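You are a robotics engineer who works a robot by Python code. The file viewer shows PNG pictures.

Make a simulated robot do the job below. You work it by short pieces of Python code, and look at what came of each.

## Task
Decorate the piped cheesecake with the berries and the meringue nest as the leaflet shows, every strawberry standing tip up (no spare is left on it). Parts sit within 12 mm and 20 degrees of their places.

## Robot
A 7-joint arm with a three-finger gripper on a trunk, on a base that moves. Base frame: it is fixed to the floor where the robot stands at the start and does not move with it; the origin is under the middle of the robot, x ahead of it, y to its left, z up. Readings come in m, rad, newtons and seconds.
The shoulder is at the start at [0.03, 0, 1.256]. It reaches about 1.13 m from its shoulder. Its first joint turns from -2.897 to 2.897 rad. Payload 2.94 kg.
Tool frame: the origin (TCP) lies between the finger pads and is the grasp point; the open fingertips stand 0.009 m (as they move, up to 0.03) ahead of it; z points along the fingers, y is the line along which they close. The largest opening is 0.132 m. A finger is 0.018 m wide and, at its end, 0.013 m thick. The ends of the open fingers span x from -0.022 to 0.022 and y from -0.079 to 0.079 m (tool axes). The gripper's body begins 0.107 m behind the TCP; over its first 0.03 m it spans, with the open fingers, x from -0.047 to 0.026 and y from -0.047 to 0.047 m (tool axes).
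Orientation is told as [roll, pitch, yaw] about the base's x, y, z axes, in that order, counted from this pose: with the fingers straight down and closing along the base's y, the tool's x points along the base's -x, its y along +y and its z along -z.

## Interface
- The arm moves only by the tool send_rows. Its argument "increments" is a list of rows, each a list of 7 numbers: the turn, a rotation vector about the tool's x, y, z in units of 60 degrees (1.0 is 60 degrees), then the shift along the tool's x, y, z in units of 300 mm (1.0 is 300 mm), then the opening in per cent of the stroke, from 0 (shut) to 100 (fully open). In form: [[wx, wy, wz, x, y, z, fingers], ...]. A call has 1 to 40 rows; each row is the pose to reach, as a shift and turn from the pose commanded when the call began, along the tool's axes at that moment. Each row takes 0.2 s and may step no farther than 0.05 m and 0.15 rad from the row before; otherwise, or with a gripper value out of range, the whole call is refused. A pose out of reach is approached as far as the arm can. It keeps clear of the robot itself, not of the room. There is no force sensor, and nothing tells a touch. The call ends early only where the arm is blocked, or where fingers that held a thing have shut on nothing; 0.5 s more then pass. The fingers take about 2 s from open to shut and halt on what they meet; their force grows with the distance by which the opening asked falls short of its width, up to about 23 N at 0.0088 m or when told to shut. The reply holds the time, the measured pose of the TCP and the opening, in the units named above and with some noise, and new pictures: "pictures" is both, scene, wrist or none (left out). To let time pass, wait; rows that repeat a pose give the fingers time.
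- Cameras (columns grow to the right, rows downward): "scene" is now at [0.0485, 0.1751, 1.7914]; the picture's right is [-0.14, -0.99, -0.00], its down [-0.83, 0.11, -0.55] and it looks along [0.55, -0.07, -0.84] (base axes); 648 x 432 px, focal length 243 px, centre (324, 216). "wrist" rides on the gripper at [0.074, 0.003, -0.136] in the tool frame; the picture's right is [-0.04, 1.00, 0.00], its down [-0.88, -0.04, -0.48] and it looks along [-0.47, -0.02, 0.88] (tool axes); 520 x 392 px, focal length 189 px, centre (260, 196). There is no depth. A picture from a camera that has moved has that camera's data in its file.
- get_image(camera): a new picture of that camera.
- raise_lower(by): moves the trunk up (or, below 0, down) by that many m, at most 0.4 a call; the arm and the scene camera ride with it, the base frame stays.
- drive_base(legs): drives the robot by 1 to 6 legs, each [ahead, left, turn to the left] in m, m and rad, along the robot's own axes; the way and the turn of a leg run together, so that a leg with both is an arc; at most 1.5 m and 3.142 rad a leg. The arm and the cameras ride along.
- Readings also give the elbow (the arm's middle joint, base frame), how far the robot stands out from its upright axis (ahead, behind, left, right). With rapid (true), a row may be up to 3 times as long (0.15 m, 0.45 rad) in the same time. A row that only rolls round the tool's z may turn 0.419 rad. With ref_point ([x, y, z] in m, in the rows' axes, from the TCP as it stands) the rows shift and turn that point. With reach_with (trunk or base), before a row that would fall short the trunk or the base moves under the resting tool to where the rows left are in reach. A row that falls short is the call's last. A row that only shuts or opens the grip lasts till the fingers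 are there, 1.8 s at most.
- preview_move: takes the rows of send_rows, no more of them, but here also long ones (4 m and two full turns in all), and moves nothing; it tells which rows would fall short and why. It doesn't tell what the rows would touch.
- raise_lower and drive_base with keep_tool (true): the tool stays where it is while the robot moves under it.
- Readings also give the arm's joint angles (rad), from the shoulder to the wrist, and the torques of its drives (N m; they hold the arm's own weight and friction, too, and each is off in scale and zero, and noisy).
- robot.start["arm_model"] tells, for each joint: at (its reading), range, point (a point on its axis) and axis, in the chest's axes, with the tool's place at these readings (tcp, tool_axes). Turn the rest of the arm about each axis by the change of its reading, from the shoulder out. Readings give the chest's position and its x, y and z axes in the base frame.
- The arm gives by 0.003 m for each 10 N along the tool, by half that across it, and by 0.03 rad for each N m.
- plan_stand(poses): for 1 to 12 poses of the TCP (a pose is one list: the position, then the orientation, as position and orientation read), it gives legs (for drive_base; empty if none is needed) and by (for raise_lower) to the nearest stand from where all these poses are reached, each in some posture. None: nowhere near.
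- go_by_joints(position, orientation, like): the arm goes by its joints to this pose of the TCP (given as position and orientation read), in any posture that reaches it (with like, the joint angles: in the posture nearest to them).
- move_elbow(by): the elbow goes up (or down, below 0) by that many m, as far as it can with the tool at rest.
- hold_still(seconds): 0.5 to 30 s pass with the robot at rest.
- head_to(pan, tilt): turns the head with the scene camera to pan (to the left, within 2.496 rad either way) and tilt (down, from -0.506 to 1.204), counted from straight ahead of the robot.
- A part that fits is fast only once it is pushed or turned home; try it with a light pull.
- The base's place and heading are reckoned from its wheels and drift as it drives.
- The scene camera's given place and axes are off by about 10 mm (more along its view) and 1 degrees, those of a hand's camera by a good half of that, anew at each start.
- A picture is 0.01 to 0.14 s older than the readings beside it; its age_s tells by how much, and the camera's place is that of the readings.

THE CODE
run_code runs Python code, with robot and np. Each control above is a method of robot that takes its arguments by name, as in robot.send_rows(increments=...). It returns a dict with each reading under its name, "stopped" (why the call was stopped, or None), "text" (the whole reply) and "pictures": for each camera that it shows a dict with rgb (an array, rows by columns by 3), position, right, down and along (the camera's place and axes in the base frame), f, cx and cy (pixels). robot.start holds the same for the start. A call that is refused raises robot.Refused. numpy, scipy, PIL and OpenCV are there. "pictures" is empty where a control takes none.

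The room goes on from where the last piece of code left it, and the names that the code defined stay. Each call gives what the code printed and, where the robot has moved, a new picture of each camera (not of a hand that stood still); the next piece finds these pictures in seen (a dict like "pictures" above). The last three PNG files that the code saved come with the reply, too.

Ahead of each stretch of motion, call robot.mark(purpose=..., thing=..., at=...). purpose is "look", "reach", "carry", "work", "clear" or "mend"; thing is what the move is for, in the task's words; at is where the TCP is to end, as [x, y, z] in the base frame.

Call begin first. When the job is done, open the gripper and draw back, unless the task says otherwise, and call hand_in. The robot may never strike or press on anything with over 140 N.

Request:
begin()

```text
The code runs in /workdir/runs/start0.
clock: 0.0
position: [-0.0008, -0.4984, 1.1538]
orientation: [0.0, 0.001, 0.0]
opening: 0.1321
joint angles: [1.634, -0.005, 0.539, 1.714, 0.0, 0.892, -1.634]
joint torques: [-0.6, -20.53, -18.84, -12.86, 0.02, 0.12, 0.04]
elbow: [0.0206, -0.1468, 1.6507]
trunk travel left (down, up): [-0.32, 0.22]
robot x, y, heading: [-0.0021, -0.0015, -0.0]
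stands out: [0.27, 0.27, 0.27, 0.587]
chest position: [0.0013, -0.0024, 1.2557]
chest axes: [[1.0, 0.0, -0.0003], [0.0, 1.0, 0.0023], [0.0003, -0.0023, 1.0]]
head pan, tilt: [-0.136, 0.988]
at 0 s; pictures: scene, wrist
```

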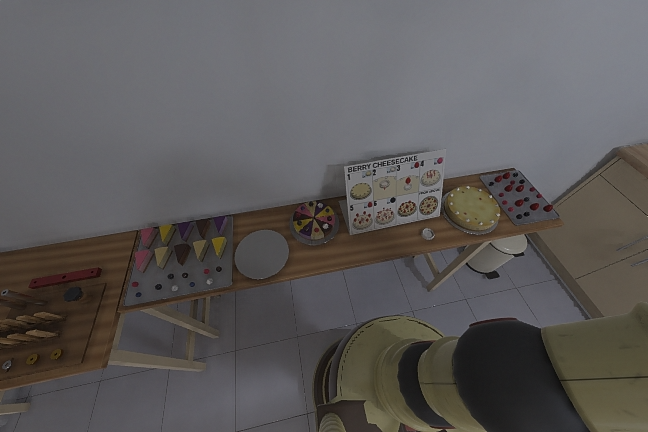

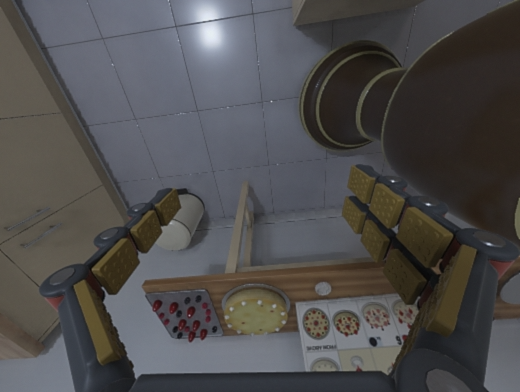

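```python
from PIL import Image
import cv2, os
S=robot.start
print(S.keys())
for k,v in S.items():
    if k!='pictures': print(k,v)
for c,p in S['pictures'].items():
    print(c,{k:v for k,v in p.items() if k!='rgb'}, p['rgb'].shape)
def crop(p,box,sc,name,gain=1.0):
    rgb=p['rgb'] if isinstance(p,dict) else p
    im=Image.fromarray(np.clip(rgb.astype(float)*gain,0,255).astype(np.uint8)).crop(box)
    im=im.resize((int(im.width*sc),int(im.height*sc)),Image.BICUBIC); im.save(name)
crop(S['pictures']['scene'],(330,135,570,255),6,'a.png',1.5)
crop(S['pictures']['wrist'],(130,260,430,392),4,'b.png',1.5)
```

```text
dict_keys(['stopped', 'text', 'clock', 'position', 'orientation', 'opening', 'joint angles', 'joint torques', 'elbow', 'trunk travel left (down, up)', 'robot x, y, heading', 'stands out', 'chest position', 'chest axes', 'head pan, tilt', 'pictures', 'arm_model'])
stopped None
text clock: 0.0
position: [-0.0008, -0.4984, 1.1538]
orientation: [0.0, 0.001, 0.0]
opening: 0.1321
joint angles: [1.634, -0.005, 0.539, 1.714, 0.0, 0.892, -1.634]
joint torques: [-0.6, -20.53, -18.84, -12.86, 0.02, 0.12, 0.04]
elbow: [0.0206, -0.1468, 1.6507]
trunk travel left (down, up): [-0.32, 0.22]
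robot x, y, heading: [-0.0021, -0.0015, -0.0]
stands out: [0.27, 0.27, 0.27, 0.587]
chest position: [0.0013, -0.0024, 1.2557]
chest axes: [[1.0, 0.0, -0.0003], [0.0, 1.0, 0.0023], [0.0003, -0.0023, 1.0]]
head pan, tilt: [-0.136, 0.988]
clock 0.0
position [-0.0008, -0.4984, 1.1538]
orientation [0.0, 0.001, 0.0]
opening 0.1321
joint angles [1.634, -0.005, 0.539, 1.714, 0.0, 0.892, -1.634]
joint torques [-0.6, -20.53, -18.84, -12.86, 0.02, 0.12, 0.04]
elbow [0.0206, -0.1468, 1.6507]
trunk travel left (down, up) [-0.32, 0.22]
robot x, y, heading [-0.0021, -0.0015, -0.0]
stands out [0.27, 0.27, 0.27, 0.587]
chest position [0.0013, -0.0024, 1.2557]
chest axes [[1.0, 0.0, -0.0003], [0.0, 1.0, 0.0023], [0.0003, -0.0023, 1.0]]
head pan, tilt [-0.136, 0.988]
arm_model {'at': [1.6338, -0.00506, 0.53948, 1.71374, -0.00017, 0.89204, -1.63363], 'range': [[-2.86234, 2.86234], [-1.46608, 2.05949], [-0.45379, 1.65806], [0.03491, 2.56563], [-2.86234, 2.86234], [-2.00713, 2.00713], [-3.00197, 3.00197]], 'point': [[0.0297, 0.0025, -0.1769], [0.0296, 0.0029, 0.0011], [0.0296, 0.0046, 0.2247], [0.0201, -0.1444, 0.3963], [0.012, -0.2732, 0.3461], [-0.0017, -0.4919, 0.1707], [-0.0017, -0.4922, 0.1007]], 'axis': [[0.0003, -0.0023, -1.0], [0.998, -0.0629, 0.0005], [0.998, -0.0629, 0.0005], [0.998, -0.0629, 0.0005], [-0.0488, -0.7791, -0.625], [0.998, -0.0628, 0.0004], [0.0001, -0.0037, -1.0]], 'slides': [False, False, False, False, False, False, False], 'tcp': [-0.0016, -0.4929, -0.0973], 'tool_axes': [[-1.0, 0.0, -0.0001], [0.0, 1.0, -0.0037], [0.0001, -0.0037, -1.0]]}
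scene {'position': array([0.0485, 0.1751, 1.7914]), 'right': array([-0.1361, -0.9907, -0.0023]), 'down': array([-0.8273,  0.1149, -0.5499]), 'along': array([ 0.545 , -0.073 , -0.8353]), 'f': 243.2, 'cx': 324.0, 'cy': 216.0, 'age_s': 0.132} (432, 648, 3)
wrist {'position': array([-0.0748, -0.4942,  1.2915]), 'right': array([0.0423, 0.9991, 0.0014]), 'down': array([ 0.8793, -0.0379,  0.4748]), 'along': array([ 0.4744, -0.0189, -0.8801]), 'f': 188.9, 'cx': 260.0, 'cy': 196.0, 'age_s': 0.122} (392, 520, 3)
at 0 s; pictures: a.png, b.png
```

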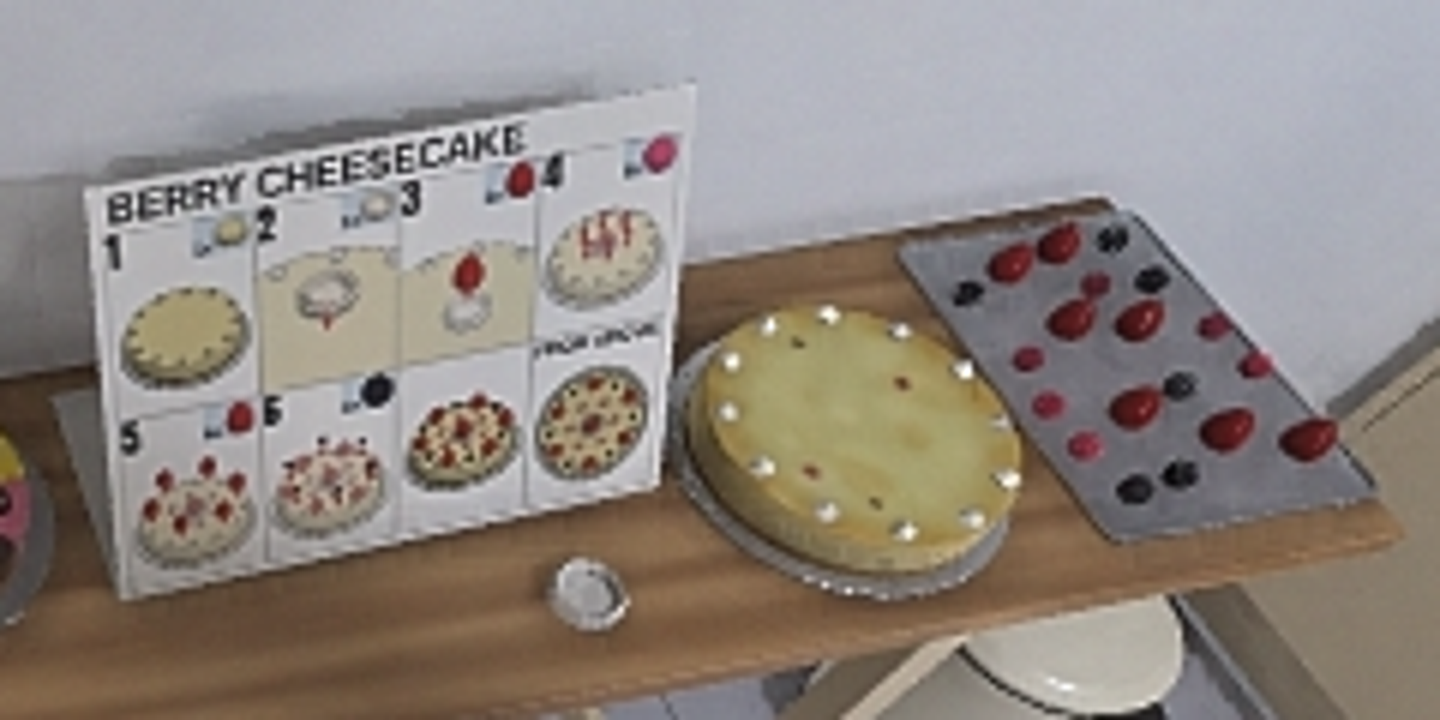

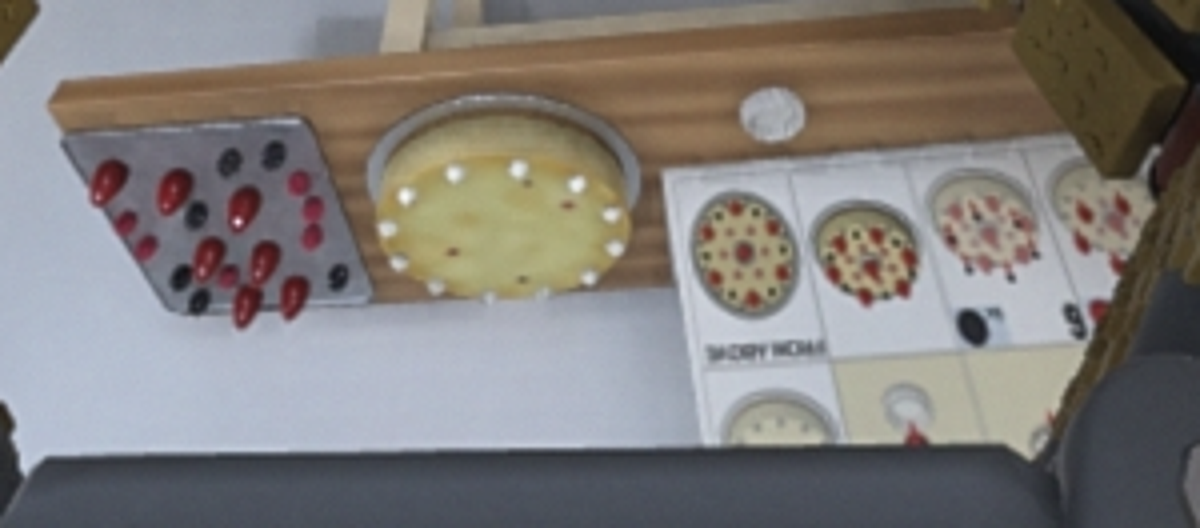

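```python
def ray(p,u,v):
    d=np.array(p['along'])+np.array(p['right'])*(u-p['cx'])/p['f']+np.array(p['down'])*(v-p['cy'])/p['f']
    return np.array(p['position']),d/np.linalg.norm(d)
def tri(obs):
    A=np.zeros((3,3));b=np.zeros(3);rs=[]
    for p,u,v in obs:
        o,d=ray(p,u,v);M=np.eye(3)-np.outer(d,d);A+=M;b+=M@o;rs.append((o,M))
    x=np.linalg.solve(A,b)
    return x,[float(np.linalg.norm(M@(x-o))) for o,M in rs]
def onz(p,u,v,z):
    o,d=ray(p,u,v);return o+d*(z-o[2])/d[2]
def proj(p,x):
    d=np.array(x)-np.array(p['position']);z=d@np.array(p['along'])
    return np.stack([p['cx']+p['f']*(d@np.array(p['right']))/z,p['cy']+p['f']*(d@np.array(p['down']))/z],-1)
np.set_printoptions(precision=4,suppress=True,linewidth=160)
s0=S['pictures']['scene'];w0=S['pictures']['wrist']
def sA(x,y):return (s0,330+x/6,135+y/6)
def wB(x,y):return (w0,130+x/4,260+y/4)
for n,a,b in [('nest',(588,593),(772,114)),('tray fl',(1117,541),(303,117)),('tray fr',(1378,494),(63,135)),('tray bl',(898,247),(372,300)),('table fr',(1402,530),(50,102)),('leaf br',(660,484),(663,171)),('reddot',(811,470),(568,205)),('reddot2',(902,383),(452,252)),('straw',(1308,440),(108,183)),('black',(1135,489),(273,155))]:
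    print(n,*tri([sA(*a),wB(*b)]))
```

```text
nest [ 0.4783 -0.3176  0.9039] [0.0018421715537421657, 0.001842171553742132]
tray fl [ 0.4617 -0.6913  0.9105] [0.005964103721445884, 0.005964103721445847]
tray fr [ 0.469  -0.8852  0.917 ] [0.008679291393429463, 0.008679291393429198]
tray bl [ 0.7466 -0.6768  0.9057] [0.006820257760597382, 0.006820257760597575]
table fr [ 0.4433 -0.8932  0.9069] [0.009412339486959471, 0.009412339486959654]
leaf br [ 0.5568 -0.4013  0.9016] [0.004682704503496825, 0.004682704503496953]
reddot [ 0.5306 -0.4838  0.9427] [0.00405425298470692, 0.0040542529847069995]
reddot2 [ 0.5927 -0.5815  0.9434] [0.0050877456602113486, 0.005087745660211406]
straw [ 0.5142 -0.8563  0.9273] [0.0069811931687501156, 0.006981193168749774]
black [ 0.4964 -0.72    0.9186] [0.006128510762606804, 0.006128510762606745]
at 0 s; pictures: none, as the robot has not moved
```

```python
for uv in [(527,237),(560,280),(590,318),(430,290),(490,275),(520,255)]:
    print(uv,onz(s0,*uv,0))
for uv in [(20,0),(75,110),(130,210),(245,183),(293,25),(420,5),(175,250)]:
    print('w',uv,onz(w0,*uv,0))
poses=[[0.478,-0.318,0.91,0,0,0],[0.57,-0.55,0.96,0,0,0],[0.72,-0.87,0.92,0,0,0],[0.48,-0.87,0.92,0,0,0],[0.48,-0.70,0.92,0,0,0],[0.69,-0.55,1.05,0,0,0]]
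r=robot.plan_stand(poses=poses);print(r['text'])
crop(s0,(0,0,648,432),2,'a.png',1.5)
crop(w0,(0,0,520,392),2.5,'b.png',1.5)
```

```text
(527, 237) [ 0.7774 -1.6271  0.    ]
(560, 280) [ 0.4045 -1.6562  0.    ]
(590, 318) [ 0.1309 -1.6833  0.    ]
(430, 290) [ 0.4661 -0.6635  0.    ]
(490, 275) [ 0.5127 -1.1567 -0.    ]
(520, 255) [ 0.6344 -1.4763  0.    ]
w (20, 0) [-0.5368 -1.6677  0.    ]
w (75, 110) [-0.0364 -1.6474  0.    ]
w (130, 210) [ 0.7046 -1.5772  0.    ]
w (245, 183) [ 0.506  -0.6295  0.    ]
w (293, 25) [-0.3846 -0.3069  0.    ]
w (420, 5) [-0.4348  0.3285  0.    ]
w (175, 250) [ 1.1504 -1.3251  0.    ]
legs: [[0.15, -0.45, 0.0]]
by: 0.0
at 0 s; pictures: scene, wrist, a.png, b.png
```

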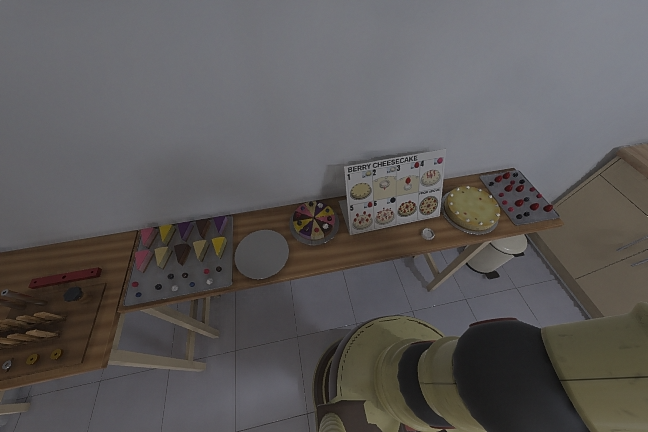

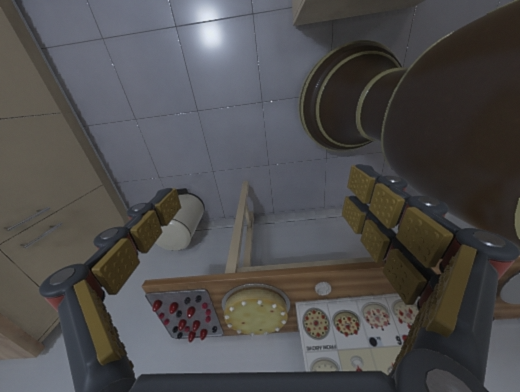

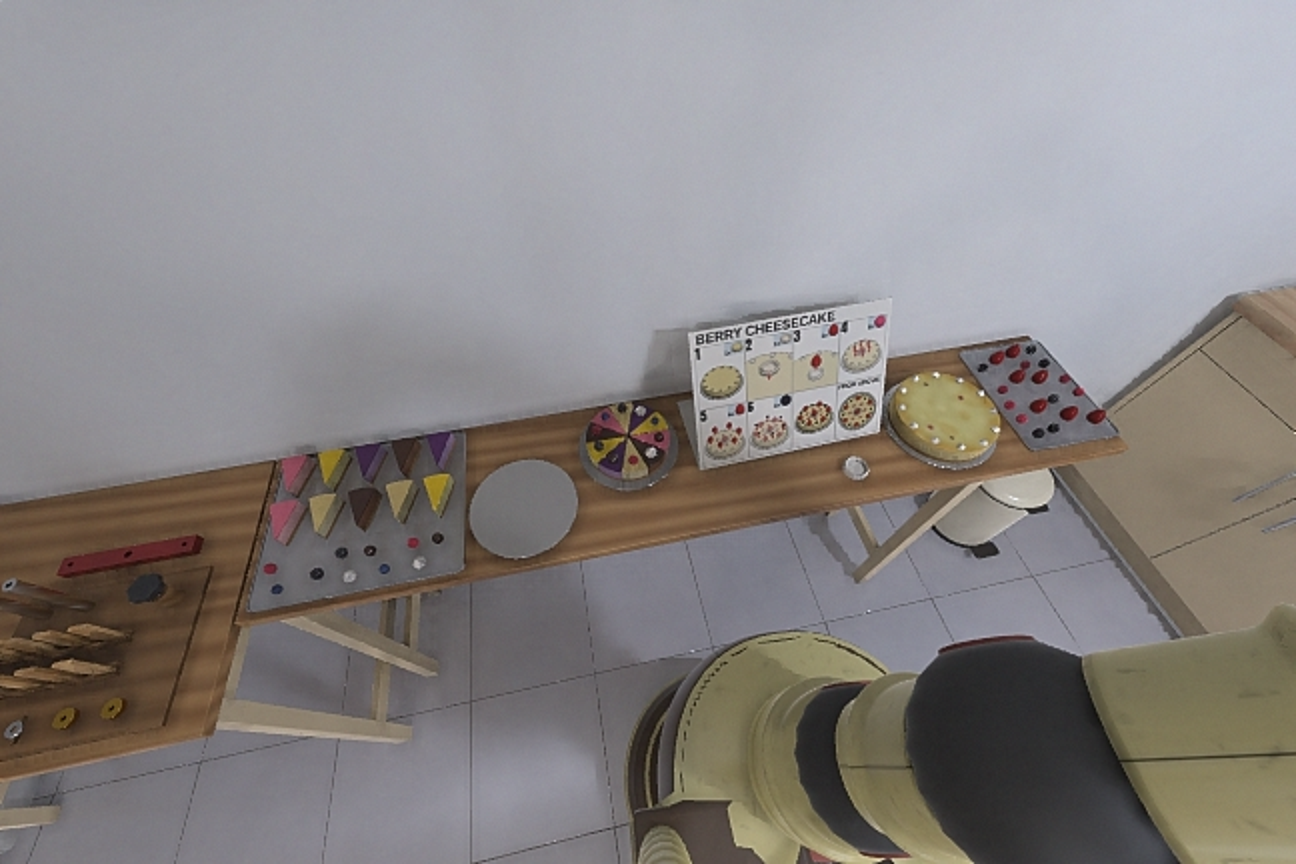

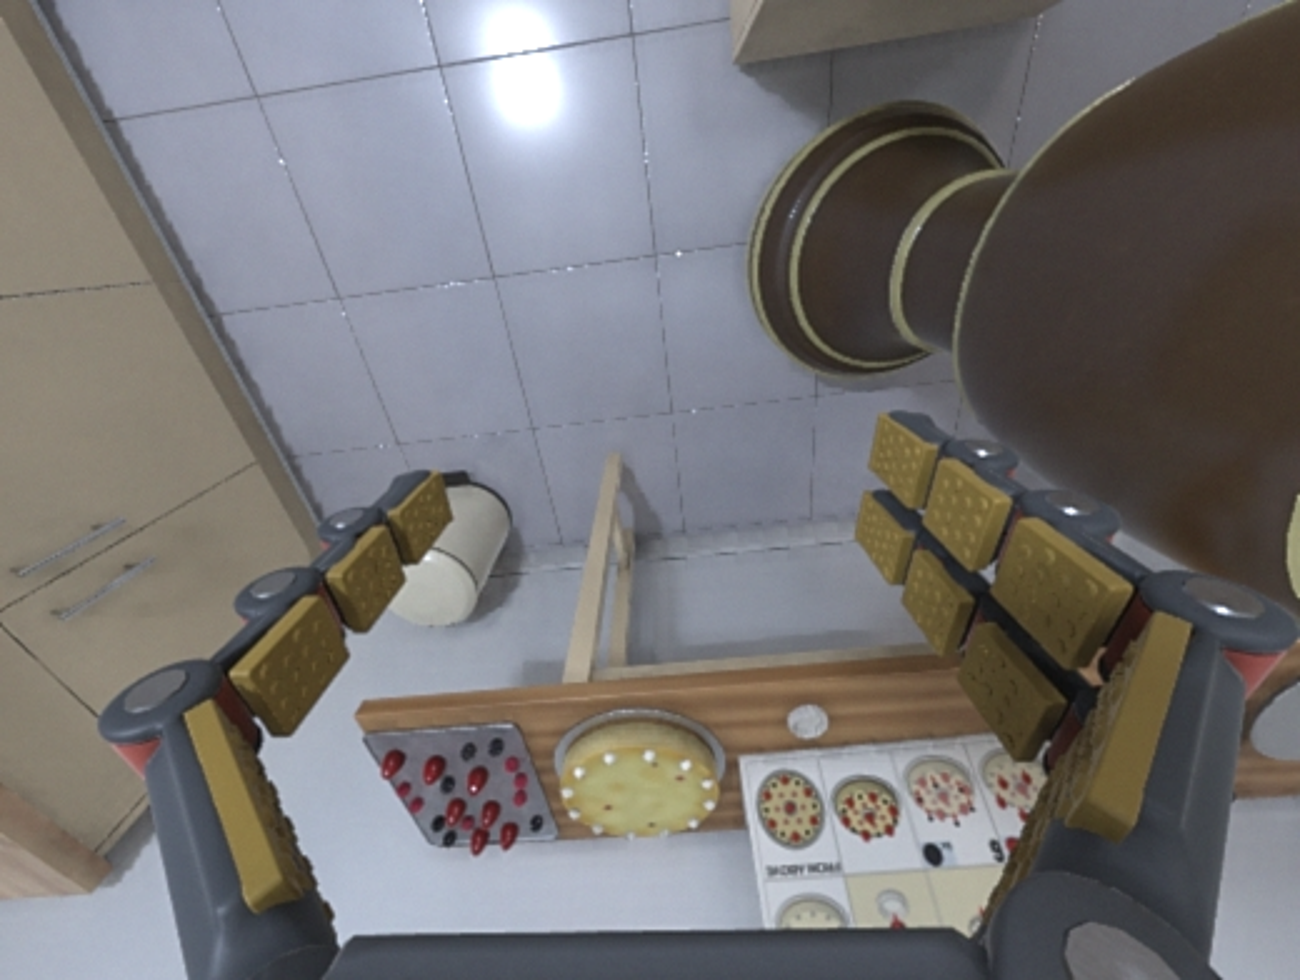

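```python
P=[[0.478,-0.318,0.91,0,0,0],[0.48,-0.55,0.96,0,0,1.2],[0.48,-0.55,0.96,0,0,0],[0.72,-0.85,0.92,0,0,0],[0.72,-0.85,1.05,0,0,0],[0.50,-0.87,0.92,0,0,0],[0.49,-0.70,0.92,0,0,0],[0.49,-0.70,0.92,0,0,-1.2],[0.66,-0.55,1.08,0,0,0],[0.45,-0.3,1.1,0,0,0]]
for bx,by in [(0.0,-0.58),(0.04,-0.58),(0.08,-0.58),(0.12,-0.58)]:
    Q=[[p[0]-bx,p[1]-by]+p[2:] for p in P]
    print(bx,by,robot.plan_stand(poses=Q)['text'].replace('\n',' '))
# leaflet corners / table back edge
for n,uv in [('leaf bl',sA(120,598)),('leaf br',sA(660,484)),('table back r',sA(1105,198)),('table back',sA(700,263)),('table back l',sA(20,378))]:
    print(n,onz(*uv,0.9))
```

```text
0.0 -0.58 legs: [[0.075, 0.0, 0.0]] by: 0.0
0.04 -0.58 legs: [] by: 0.0
0.08 -0.58 legs: [] by: 0.0
0.12 -0.58 legs: [] by: 0.0
leaf bl [0.5227 0.0024 0.9   ]
leaf br [ 0.5618 -0.407   0.9   ]
table back r [ 0.7849 -0.8898  0.9   ]
table back [ 0.7626 -0.5242  0.9   ]
table back l [0.7226 0.041  0.9   ]
at 0 s; pictures: scene, wrist
```

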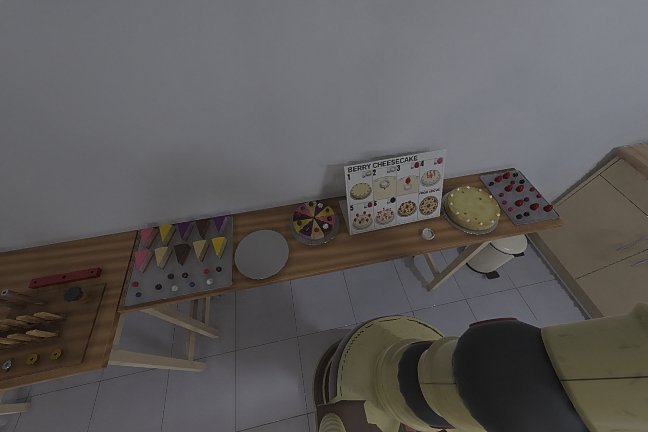

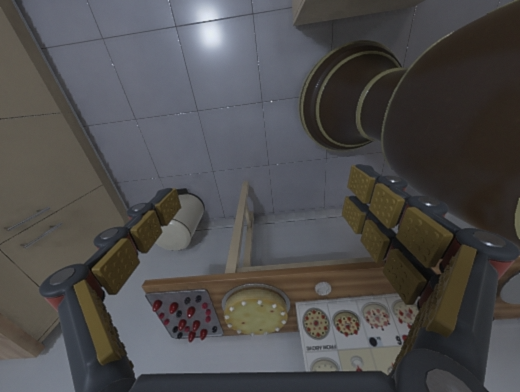

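```python
robot.mark(purpose="reach",thing="meringue nest (stand in front of the cheesecake)",at=[0.08,-1.078,1.154])
r=robot.drive_base(legs=[[0.08,-0.58,0.0]]);print(r['text'])
s1=r['pictures']['scene']
crop(s1,(130,130,450,290),4.5,'a.png',1.5)
```

```text
clock: 4.0
position: [0.0727, -1.0807, 1.1551]
orientation: [0.001, 0.002, -0.007]
opening: 0.1321
joint angles: [1.634, -0.007, 0.539, 1.716, 0.0, 0.894, -1.632]
joint torques: [-0.96, -19.85, -18.82, -13.06, 0.05, 0.11, 0.02]
elbow: [0.097, -0.7299, 1.652]
trunk travel left (down, up): [-0.32, 0.22]
robot x, y, heading: [0.0758, -0.584, -0.011]
stands out: [0.27, 0.271, 0.27, 0.585]
chest position: [0.077, -0.5871, 1.2537]
chest axes: [[1.0, -0.0064, -0.0003], [0.0064, 1.0, 0.002], [0.0003, -0.002, 1.0]]
head pan, tilt: [-0.136, 0.988]
at 4 s; pictures: scene, wrist, a.png
```

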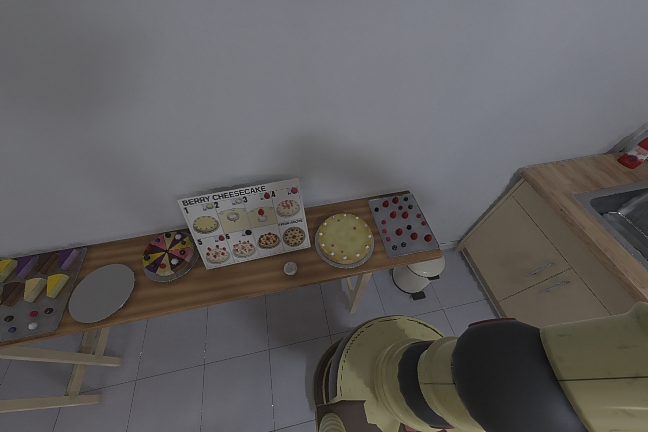

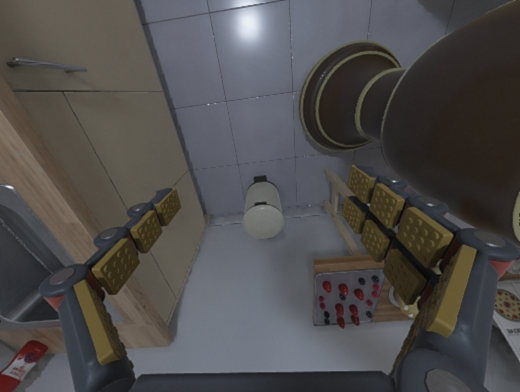

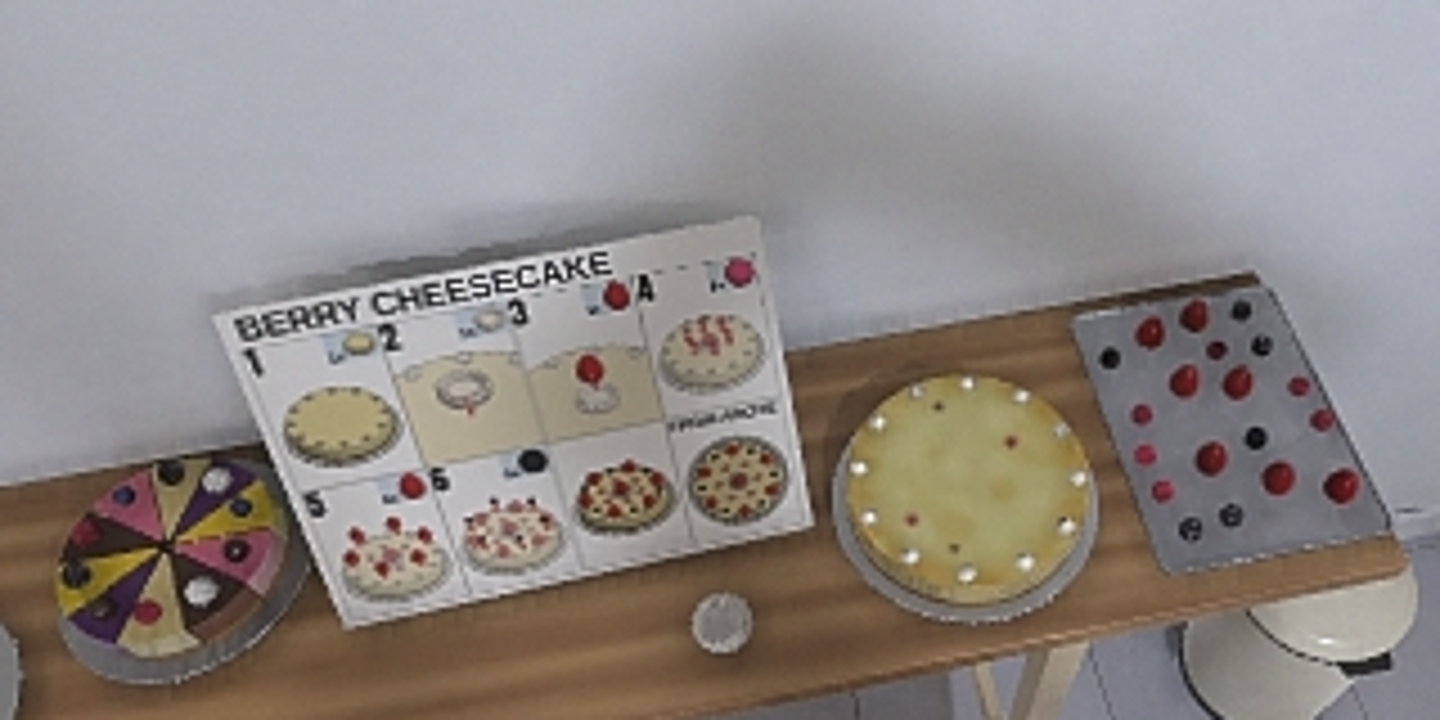

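```python
def grab(cam,n=6,verbose=False):
    ps=[]
    for i in range(n):
        r=robot.get_image(camera=cam);ps.append(r['pictures'][cam])
        if verbose: print(r.get('clock'),r.get('position'),r.get('orientation'),ps[-1]['position'],ps[-1]['along'],ps[-1]['right'])
    q=dict(ps[0]);q['rgb']=np.mean([p['rgb'].astype(float) for p in ps],0)
    for k in ['position','right','down','along']:q[k]=np.mean([p[k] for p in ps],0)
    return q
s1=grab('scene',6,True);w1=grab('wrist',6,True)
print(robot.get_image(camera='scene')['text'])
crop(s1,(170,170,450,290),5,'a.png',1.6)
crop(w1,(290,245,430,345),8,'b.png',1.6)
def sB(x,y):return (s1,130+x/4.5,130+y/4.5)
for n,a,b in [('nest',(588,593),(721,622)),('leaf tr',(697,83),(755,215)),('leaf tl',(84,189),(213,316)),('leaf br',(660,484),(813,524)),('leaf bl',(120,598),(346,627)),('tray fl',(1117,541),(1172,573)),('table br',(1105,198),(1253,272)),('red1',(811,470),(912,519)),('red2',(902,383),(1011,442))]:
    print(n,*tri([sA(*a),sB(*b)]))
```

```text
None None None [ 0.1259 -0.4086  1.7913] [ 0.5446 -0.0768 -0.8352] [-0.1424 -0.9898 -0.0019]
None None None [ 0.1259 -0.4086  1.7913] [ 0.5446 -0.0768 -0.8352] [-0.1424 -0.9898 -0.0019]
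None None None [ 0.1259 -0.4086  1.7913] [ 0.5446 -0.0768 -0.8352] [-0.1424 -0.9898 -0.0019]
None None None [ 0.1259 -0.4086  1.7913] [ 0.5446 -0.0768 -0.8352] [-0.1424 -0.9898 -0.0019]
None None None [ 0.1259 -0.4086  1.7913] [ 0.5446 -0.0768 -0.8352] [-0.1424 -0.9898 -0.0019]
None None None [ 0.1259 -0.4086  1.7913] [ 0.5446 -0.0768 -0.8352] [-0.1424 -0.9898 -0.0019]
None None None [-0.0009 -1.0778  1.2908] [ 0.4743 -0.0223 -0.8801] [0.0499 0.9988 0.0016]
None None None [-0.0009 -1.0778  1.2908] [ 0.4743 -0.0223 -0.8801] [0.0499 0.9988 0.0016]
None None None [-0.0009 -1.0778  1.2908] [ 0.4743 -0.0223 -0.8801] [0.0499 0.9988 0.0016]
None None None [-0.0009 -1.0778  1.2908] [ 0.4743 -0.0223 -0.8801] [0.0499 0.9988 0.0016]
None None None [-0.0009 -1.0778  1.2908] [ 0.4743 -0.0223 -0.8801] [0.0499 0.9988 0.0016]
None None None [-0.0009 -1.0778  1.2908] [ 0.4743 -0.0223 -0.8801] [0.0499 0.9988 0.0016]
taken
nest [ 0.4893 -0.3272  0.89  ] [0.0023525437973983096, 0.0023525437973984263]
leaf tr [ 0.7228 -0.3992  1.1401] [0.0024026602814344977, 0.002402660281434698]
leaf tl [0.6886 0.0132 1.1332] [0.0009402090989839986, 0.0009402090989840661]
leaf br [ 0.5726 -0.4164  0.8863] [0.0025100548140348867, 0.0025100548140348797]
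leaf bl [ 0.5366 -0.0018  0.8783] [0.0020876431037011216, 0.0020876431037010366]
tray fl [ 0.4816 -0.7287  0.8812] [0.0018790755199103242, 0.0018790755199103366]
table br [ 0.8049 -0.9156  0.8795] [0.0024227031104586635, 0.0024227031104585854]
red1 [ 0.5462 -0.5025  0.9252] [0.0019992092748869063, 0.0019992092748867744]
red2 [ 0.6107 -0.6049  0.9251] [0.0017991217425249017, 0.0017991217425250676]
at 4 s; pictures: a.png, b.png
```

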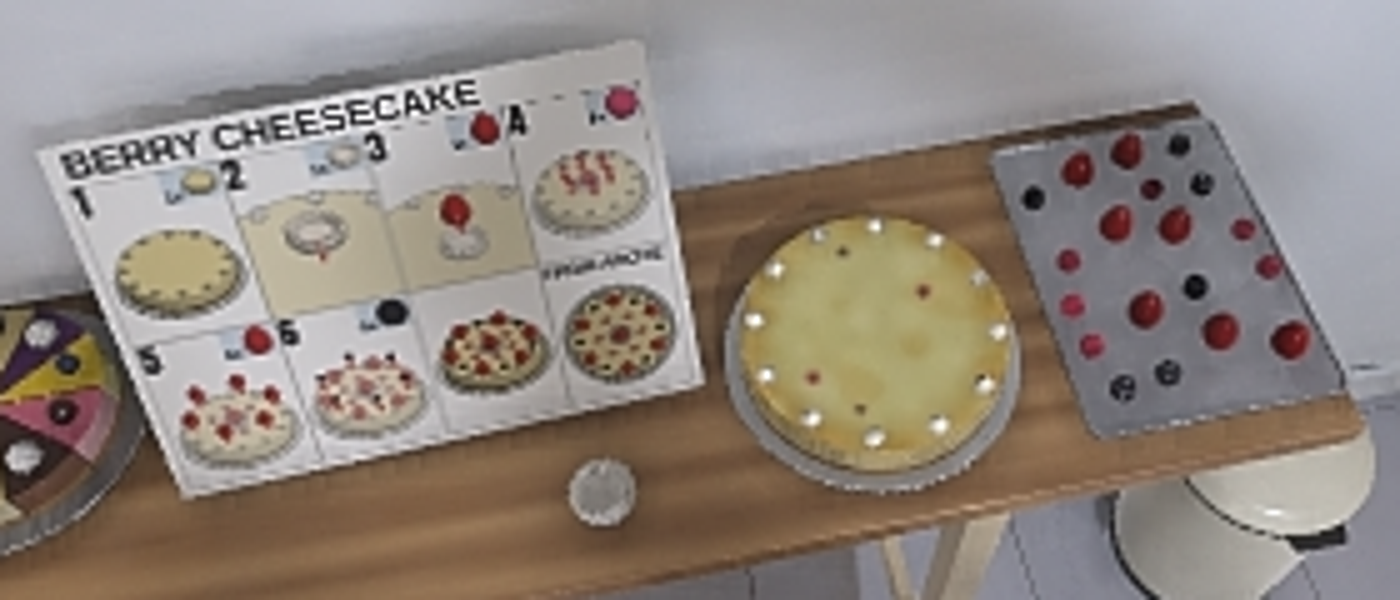

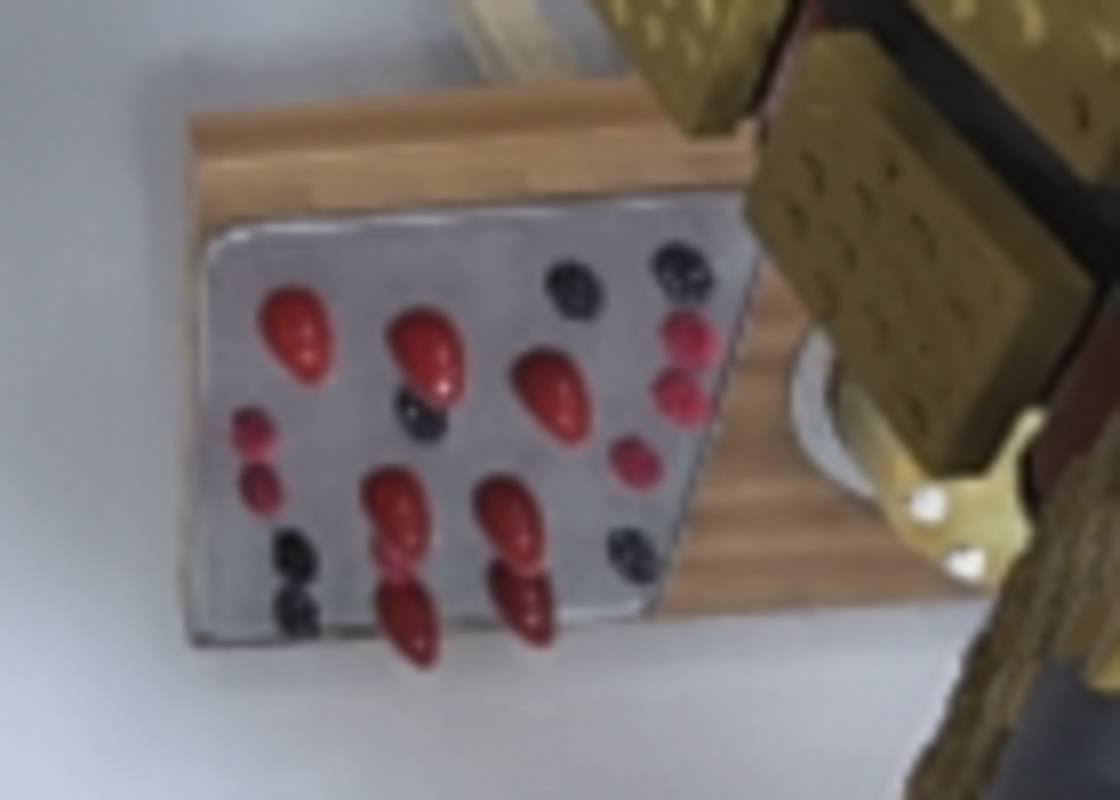

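```python
from scipy.spatial.transform import Rotation as Rot, Slerp
R0=np.diag([-1.,1,-1])
def Rof(o): return Rot.from_euler('xyz',o).as_matrix()@R0
def Ryaw(y): return Rof([0,0,y])
def eul(R): return Rot.from_matrix(R@R0.T).as_euler('xyz')
CMD={'p':np.array(r['position']),'R':Rof(r['orientation']),'g':100.}
LAST=r
def pct(w): return float(np.clip(w/0.132*100,0,100))
def torows(seq):
    rows=[]
    for p,R,g in seq:
        w=Rot.from_matrix(CMD['R'].T@R).as_rotvec()/np.radians(60)
        t=CMD['R'].T@(np.array(p)-CMD['p'])/0.3
        rows.append([float(a) for a in (*w,*t,g)])
    return rows
def send(seq,pictures='none'):
    global LAST
    kw={} if pictures=='none' else {'pictures':pictures}
    r=robot.send_rows(increments=torows(seq),**kw);LAST=r
    if r['stopped']:
        print('STOPPED',r['text']);CMD.update(p=np.array(r['position']),R=Rof(r['orientation']),g=seq[-1][2])
    else: CMD.update(p=np.array(seq[-1][0],float),R=seq[-1][1],g=seq[-1][2])
    print('t',r['clock'],'pos',r['position'],'ori',r['orientation'],'open',r['opening'],'err mm',np.round((np.array(r['position'])-CMD['p'])*1000,1))
    return r
def rounded(pts,rad):
    pts=[np.array(p,float) for p in pts];out=[pts[0]]
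    for i in range(1,len(pts)-1):
        a,b,c=pts[i-1],pts[i],pts[i+1]
        rr=rad[i-1] if hasattr(rad,'__len__') else rad
        la,lc=np.linalg.norm(a-b),np.linalg.norm(c-b)
        A=b+(a-b)/la*min(rr,la*(0.5 if i>1 else 0.95));C=b+(c-b)/lc*min(rr,lc*(0.5 if i<len(pts)-2 else 0.95))
        out+= [(1-t)**2*A+2*t*(1-t)*b+t*t*C for t in np.linspace(0,1,15)]
    out.append(pts[-1]);return np.array(out)
def plan(pts,R=None,g=None,step=0.035,rad=0.03,rspan=(0,1),gspan=(0,1),nmin=3):
    P=rounded([CMD['p']]+list(pts),rad)
    s=np.r_[0,np.cumsum(np.linalg.norm(np.diff(P,axis=0),axis=1))];L=max(s[-1],1e-9)
    R=CMD['R'] if R is None else R; g=CMD['g'] if g is None else g
    rv=Rot.from_matrix(CMD['R'].T@R).as_rotvec()
    def ease(t,a=0.28):
        v=1/(1-a)
        return np.where(t<a,v*t*t/(2*a),np.where(t>1-a,1-v*(1-t)**2/(2*a),v*(t-a/2)))
    for n in range(nmin,41):
        u=ease(np.arange(0,n+1)/n)
        fr=np.clip((u-rspan[0])/(rspan[1]-rspan[0]),0,1)
        if np.diff(u).max()*L<=step and np.diff(fr).max()*np.linalg.norm(rv)<=0.145:break
    fg=np.clip((u-gspan[0])/(gspan[1]-gspan[0]),0,1)
    return [(np.array([np.interp(u[i]*L,s,P[:,k]) for k in range(3)]),CMD['R']@Rot.from_rotvec(rv*fr[i]).as_matrix(),CMD['g']+(g-CMD['g'])*fg[i]) for i in range(1,n+1)]
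V={}
def view(name,n=4):
    q=grab('wrist',n);q['tcp']=np.array(LAST['position']);q['ori']=np.array(LAST['orientation']);q['open']=LAST['opening'];q['cmd']=dict(CMD);q['q']=LAST['joint angles'];V[name]=q;return q
seq=plan([[0.40,-1.02,1.12],[0.57,-0.80,1.06]],R=Ryaw(0),step=0.048,rad=0.25)
print(len(seq),robot.preview_move(increments=torows(seq))['text'])
robot.mark(purpose="reach",thing="meringue nest",at=[0.485,-0.322,0.93])
r=send(seq);print(r['text'])
q=view('tray0');crop(q,(0,0,520,392),2.7,'a.png',1.4)
```

```text
18 every row is in reach
t 8.8 pos [0.5695, -0.8002, 1.062] ori [0.001, 0.003, 0.0] open 0.1321 err mm [-0.5 -0.2  2. ]
clock: 8.8
position: [0.5695, -0.8002, 1.062]
orientation: [0.001, 0.003, 0.0]
opening: 0.1321
joint angles: [0.433, 0.112, 0.621, 1.693, 0.003, 0.716, -0.443]
joint torques: [-1.19, -22.21, -18.87, -11.59, 0.14, 0.12, 0.06]
elbow: [0.2915, -0.6678, 1.6169]
joints allow a turn about the tool's z of: [3.316, -2.443]
trunk travel left (down, up): [-0.32, 0.22]
robot x, y, heading: [0.0758, -0.5837, -0.011]
stands out: [0.561, 0.27, 0.272, 0.302]
chest position: [0.0813, -0.5835, 1.2552]
chest axes: [[1.0, -0.0064, -0.0038], [0.0064, 1.0, 0.0005], [0.0038, -0.0006, 1.0]]
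head pan, tilt: [-0.136, 0.988]
at 9 s; pictures: scene, wrist, a.png
```

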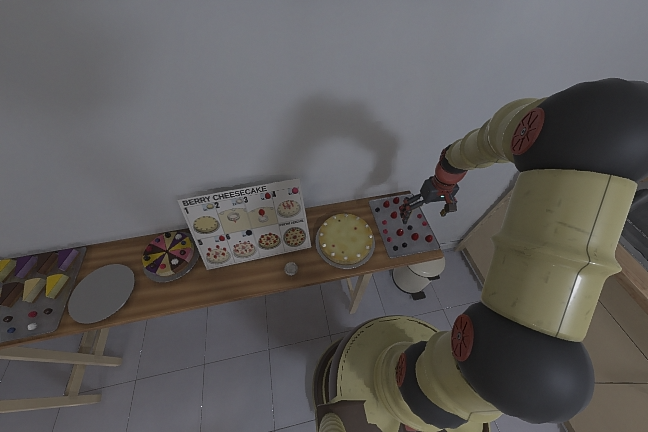

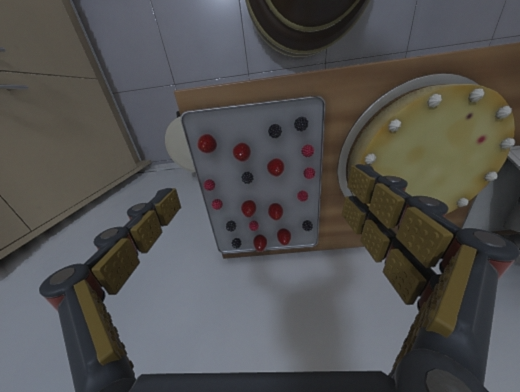

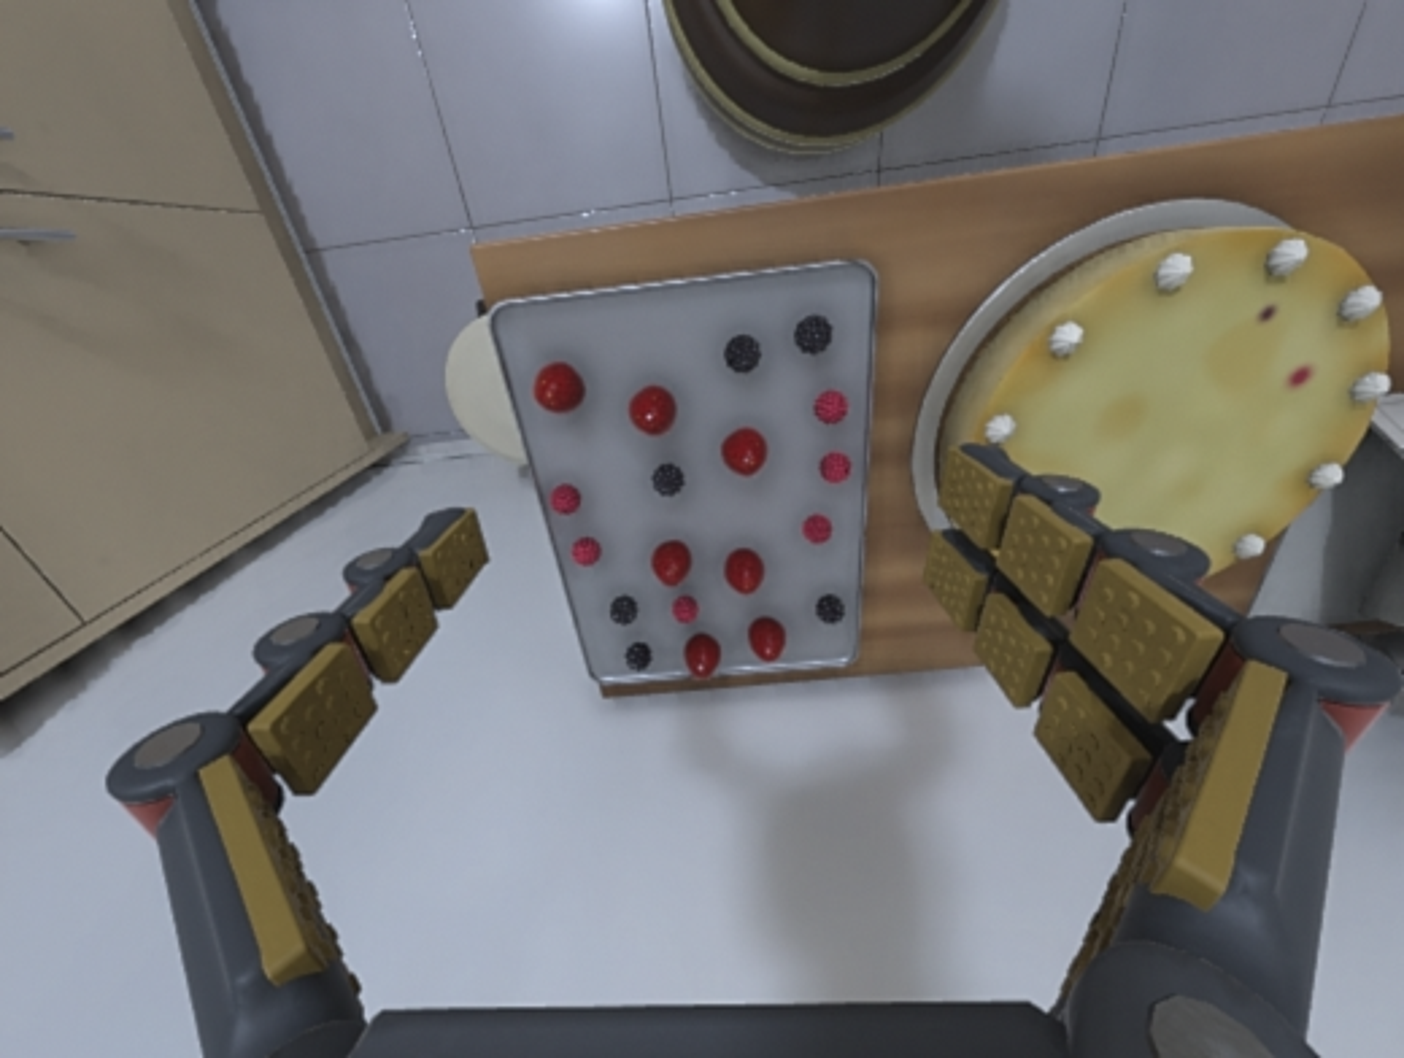

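```python
CMD['p']=CMD['p']+np.array([-0.0003,0,0.0015])
r=send(plan([[0.545,-0.56,1.05]],step=0.048));q=view('cake0');crop(q,(0,0,520,392),2.7,'a.png',1.4)
r=send(plan([[0.485,-0.322,1.01]],g=pct(0.08),step=0.048));q=view('nest0',8);crop(q,(0,0,520,392),2.7,'b.png',1.4)
def camtool(q):
    R=Rof(q['ori']);C=np.stack([q['right'],q['down'],q['along']],1)
    return R.T@(q['position']-q['tcp']),Rot.from_matrix(R.T@C).as_rotvec()
for k in V:print(k,*camtool(V[k]))
```

```text
t 11.3 pos [0.5437, -0.5594, 1.0513] ori [0.001, 0.003, 0.0] open 0.1321 err mm [-1.3  0.6  1.3]
t 13.2 pos [0.485, -0.3228, 1.0084] ori [-0.004, -0.001, -0.001] open 0.0805 err mm [ 0.  -0.8 -1.6]
tray0 [ 0.0727  0.0025 -0.1367] [-0.3864 -0.3999  1.578 ]
cake0 [ 0.0737  0.0043 -0.1358] [-0.3843 -0.3986  1.5769]
nest0 [ 0.0738  0.0039 -0.1361] [-0.3824 -0.3995  1.5738]
at 13 s; pictures: scene, wrist, a.png, b.png
```

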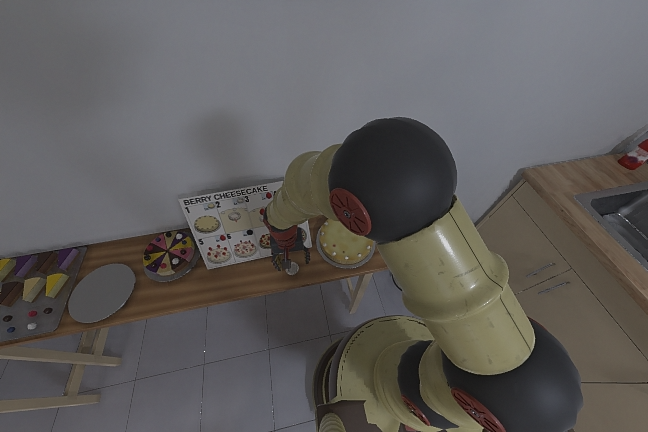

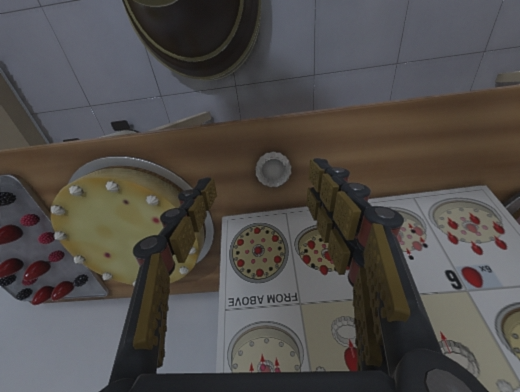

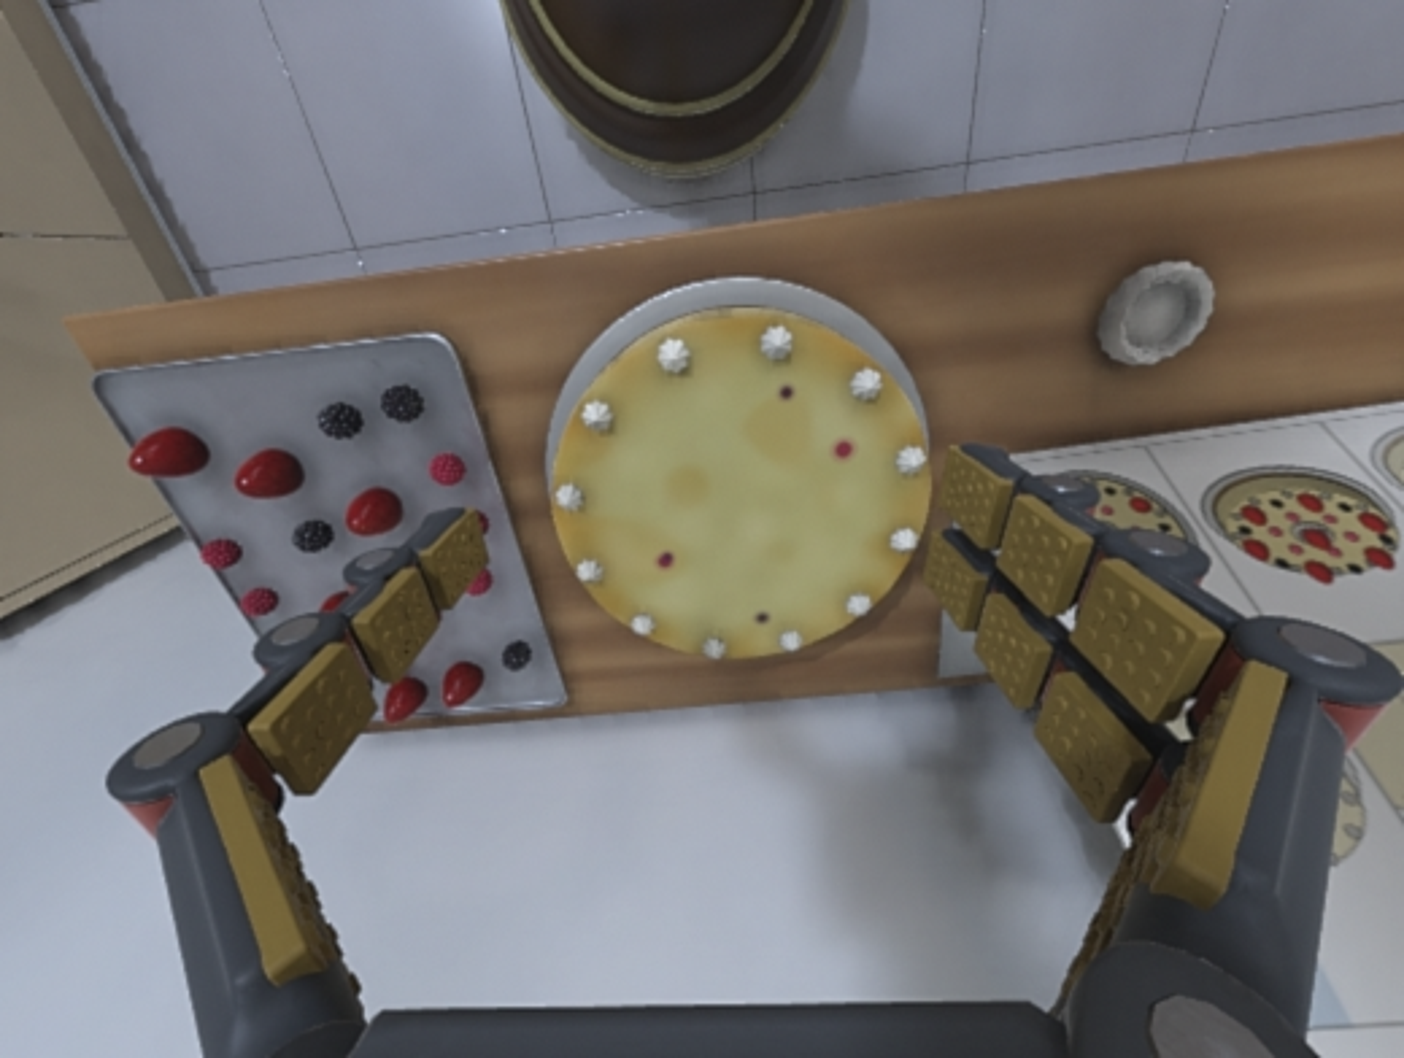

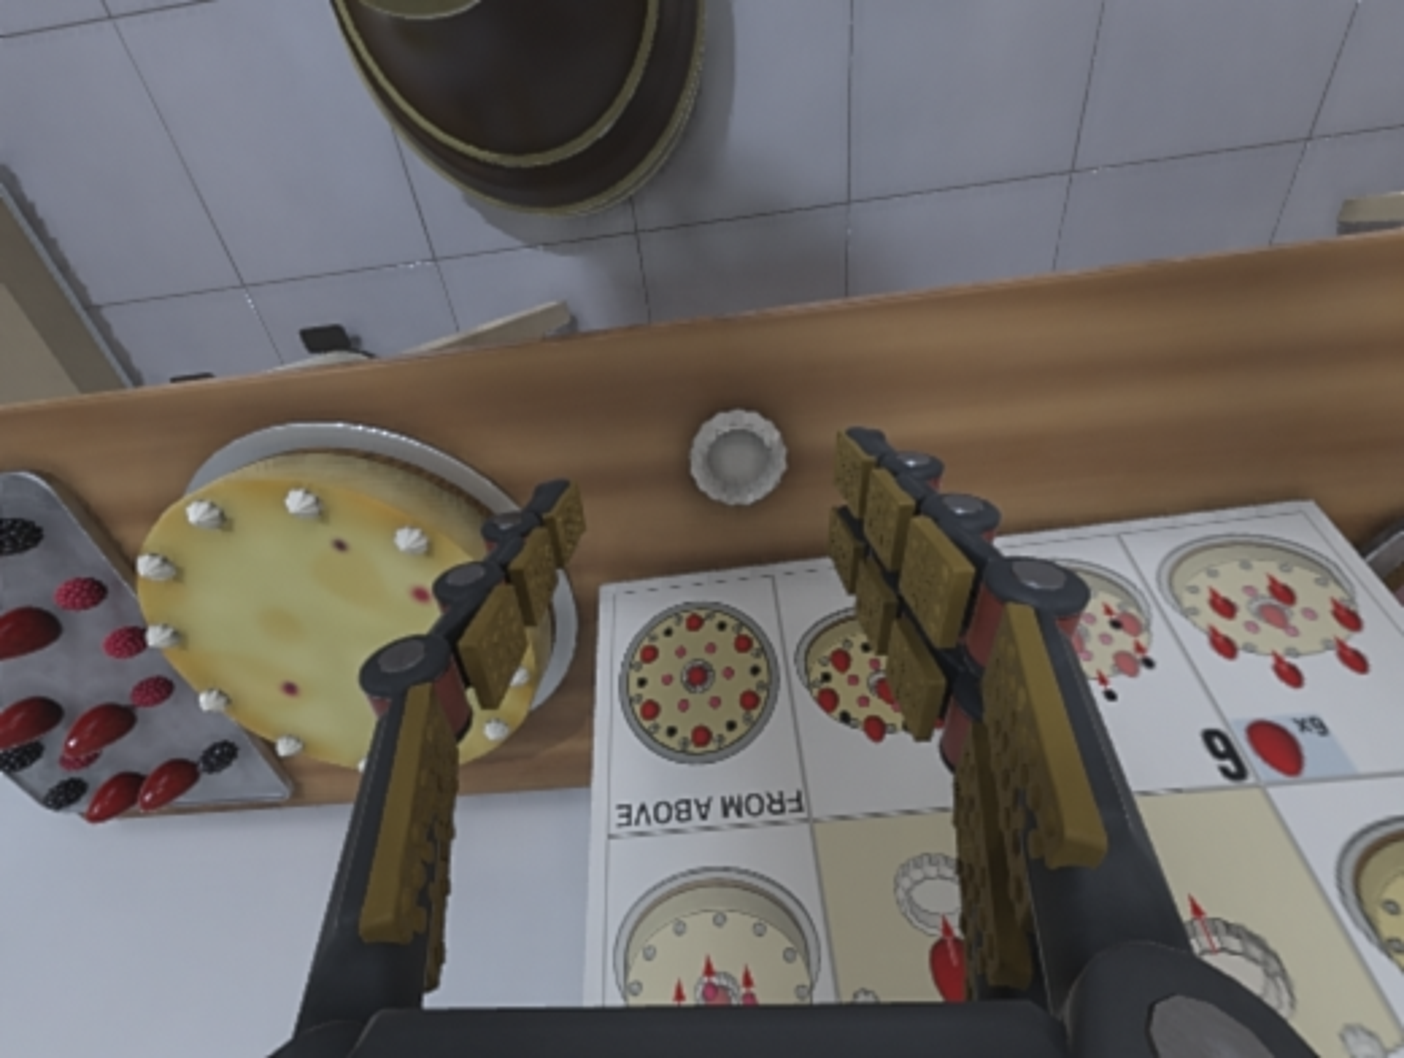

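```python
q=view('nest0',24)
im=Image.fromarray(np.clip(q['rgb']*1.6,0,255).astype(np.uint8)).crop((215,200,335,320)).rotate(180).resize((1200,1200),Image.BICUBIC);im.save('a.png')
im=Image.fromarray(np.clip(q['rgb']*1.6,0,255).astype(np.uint8)).crop((210,175,520,392)).rotate(180).resize((1550,1085),Image.BICUBIC);im.save('b.png')
```

```text
at 13 s; pictures: a.png, b.png
```

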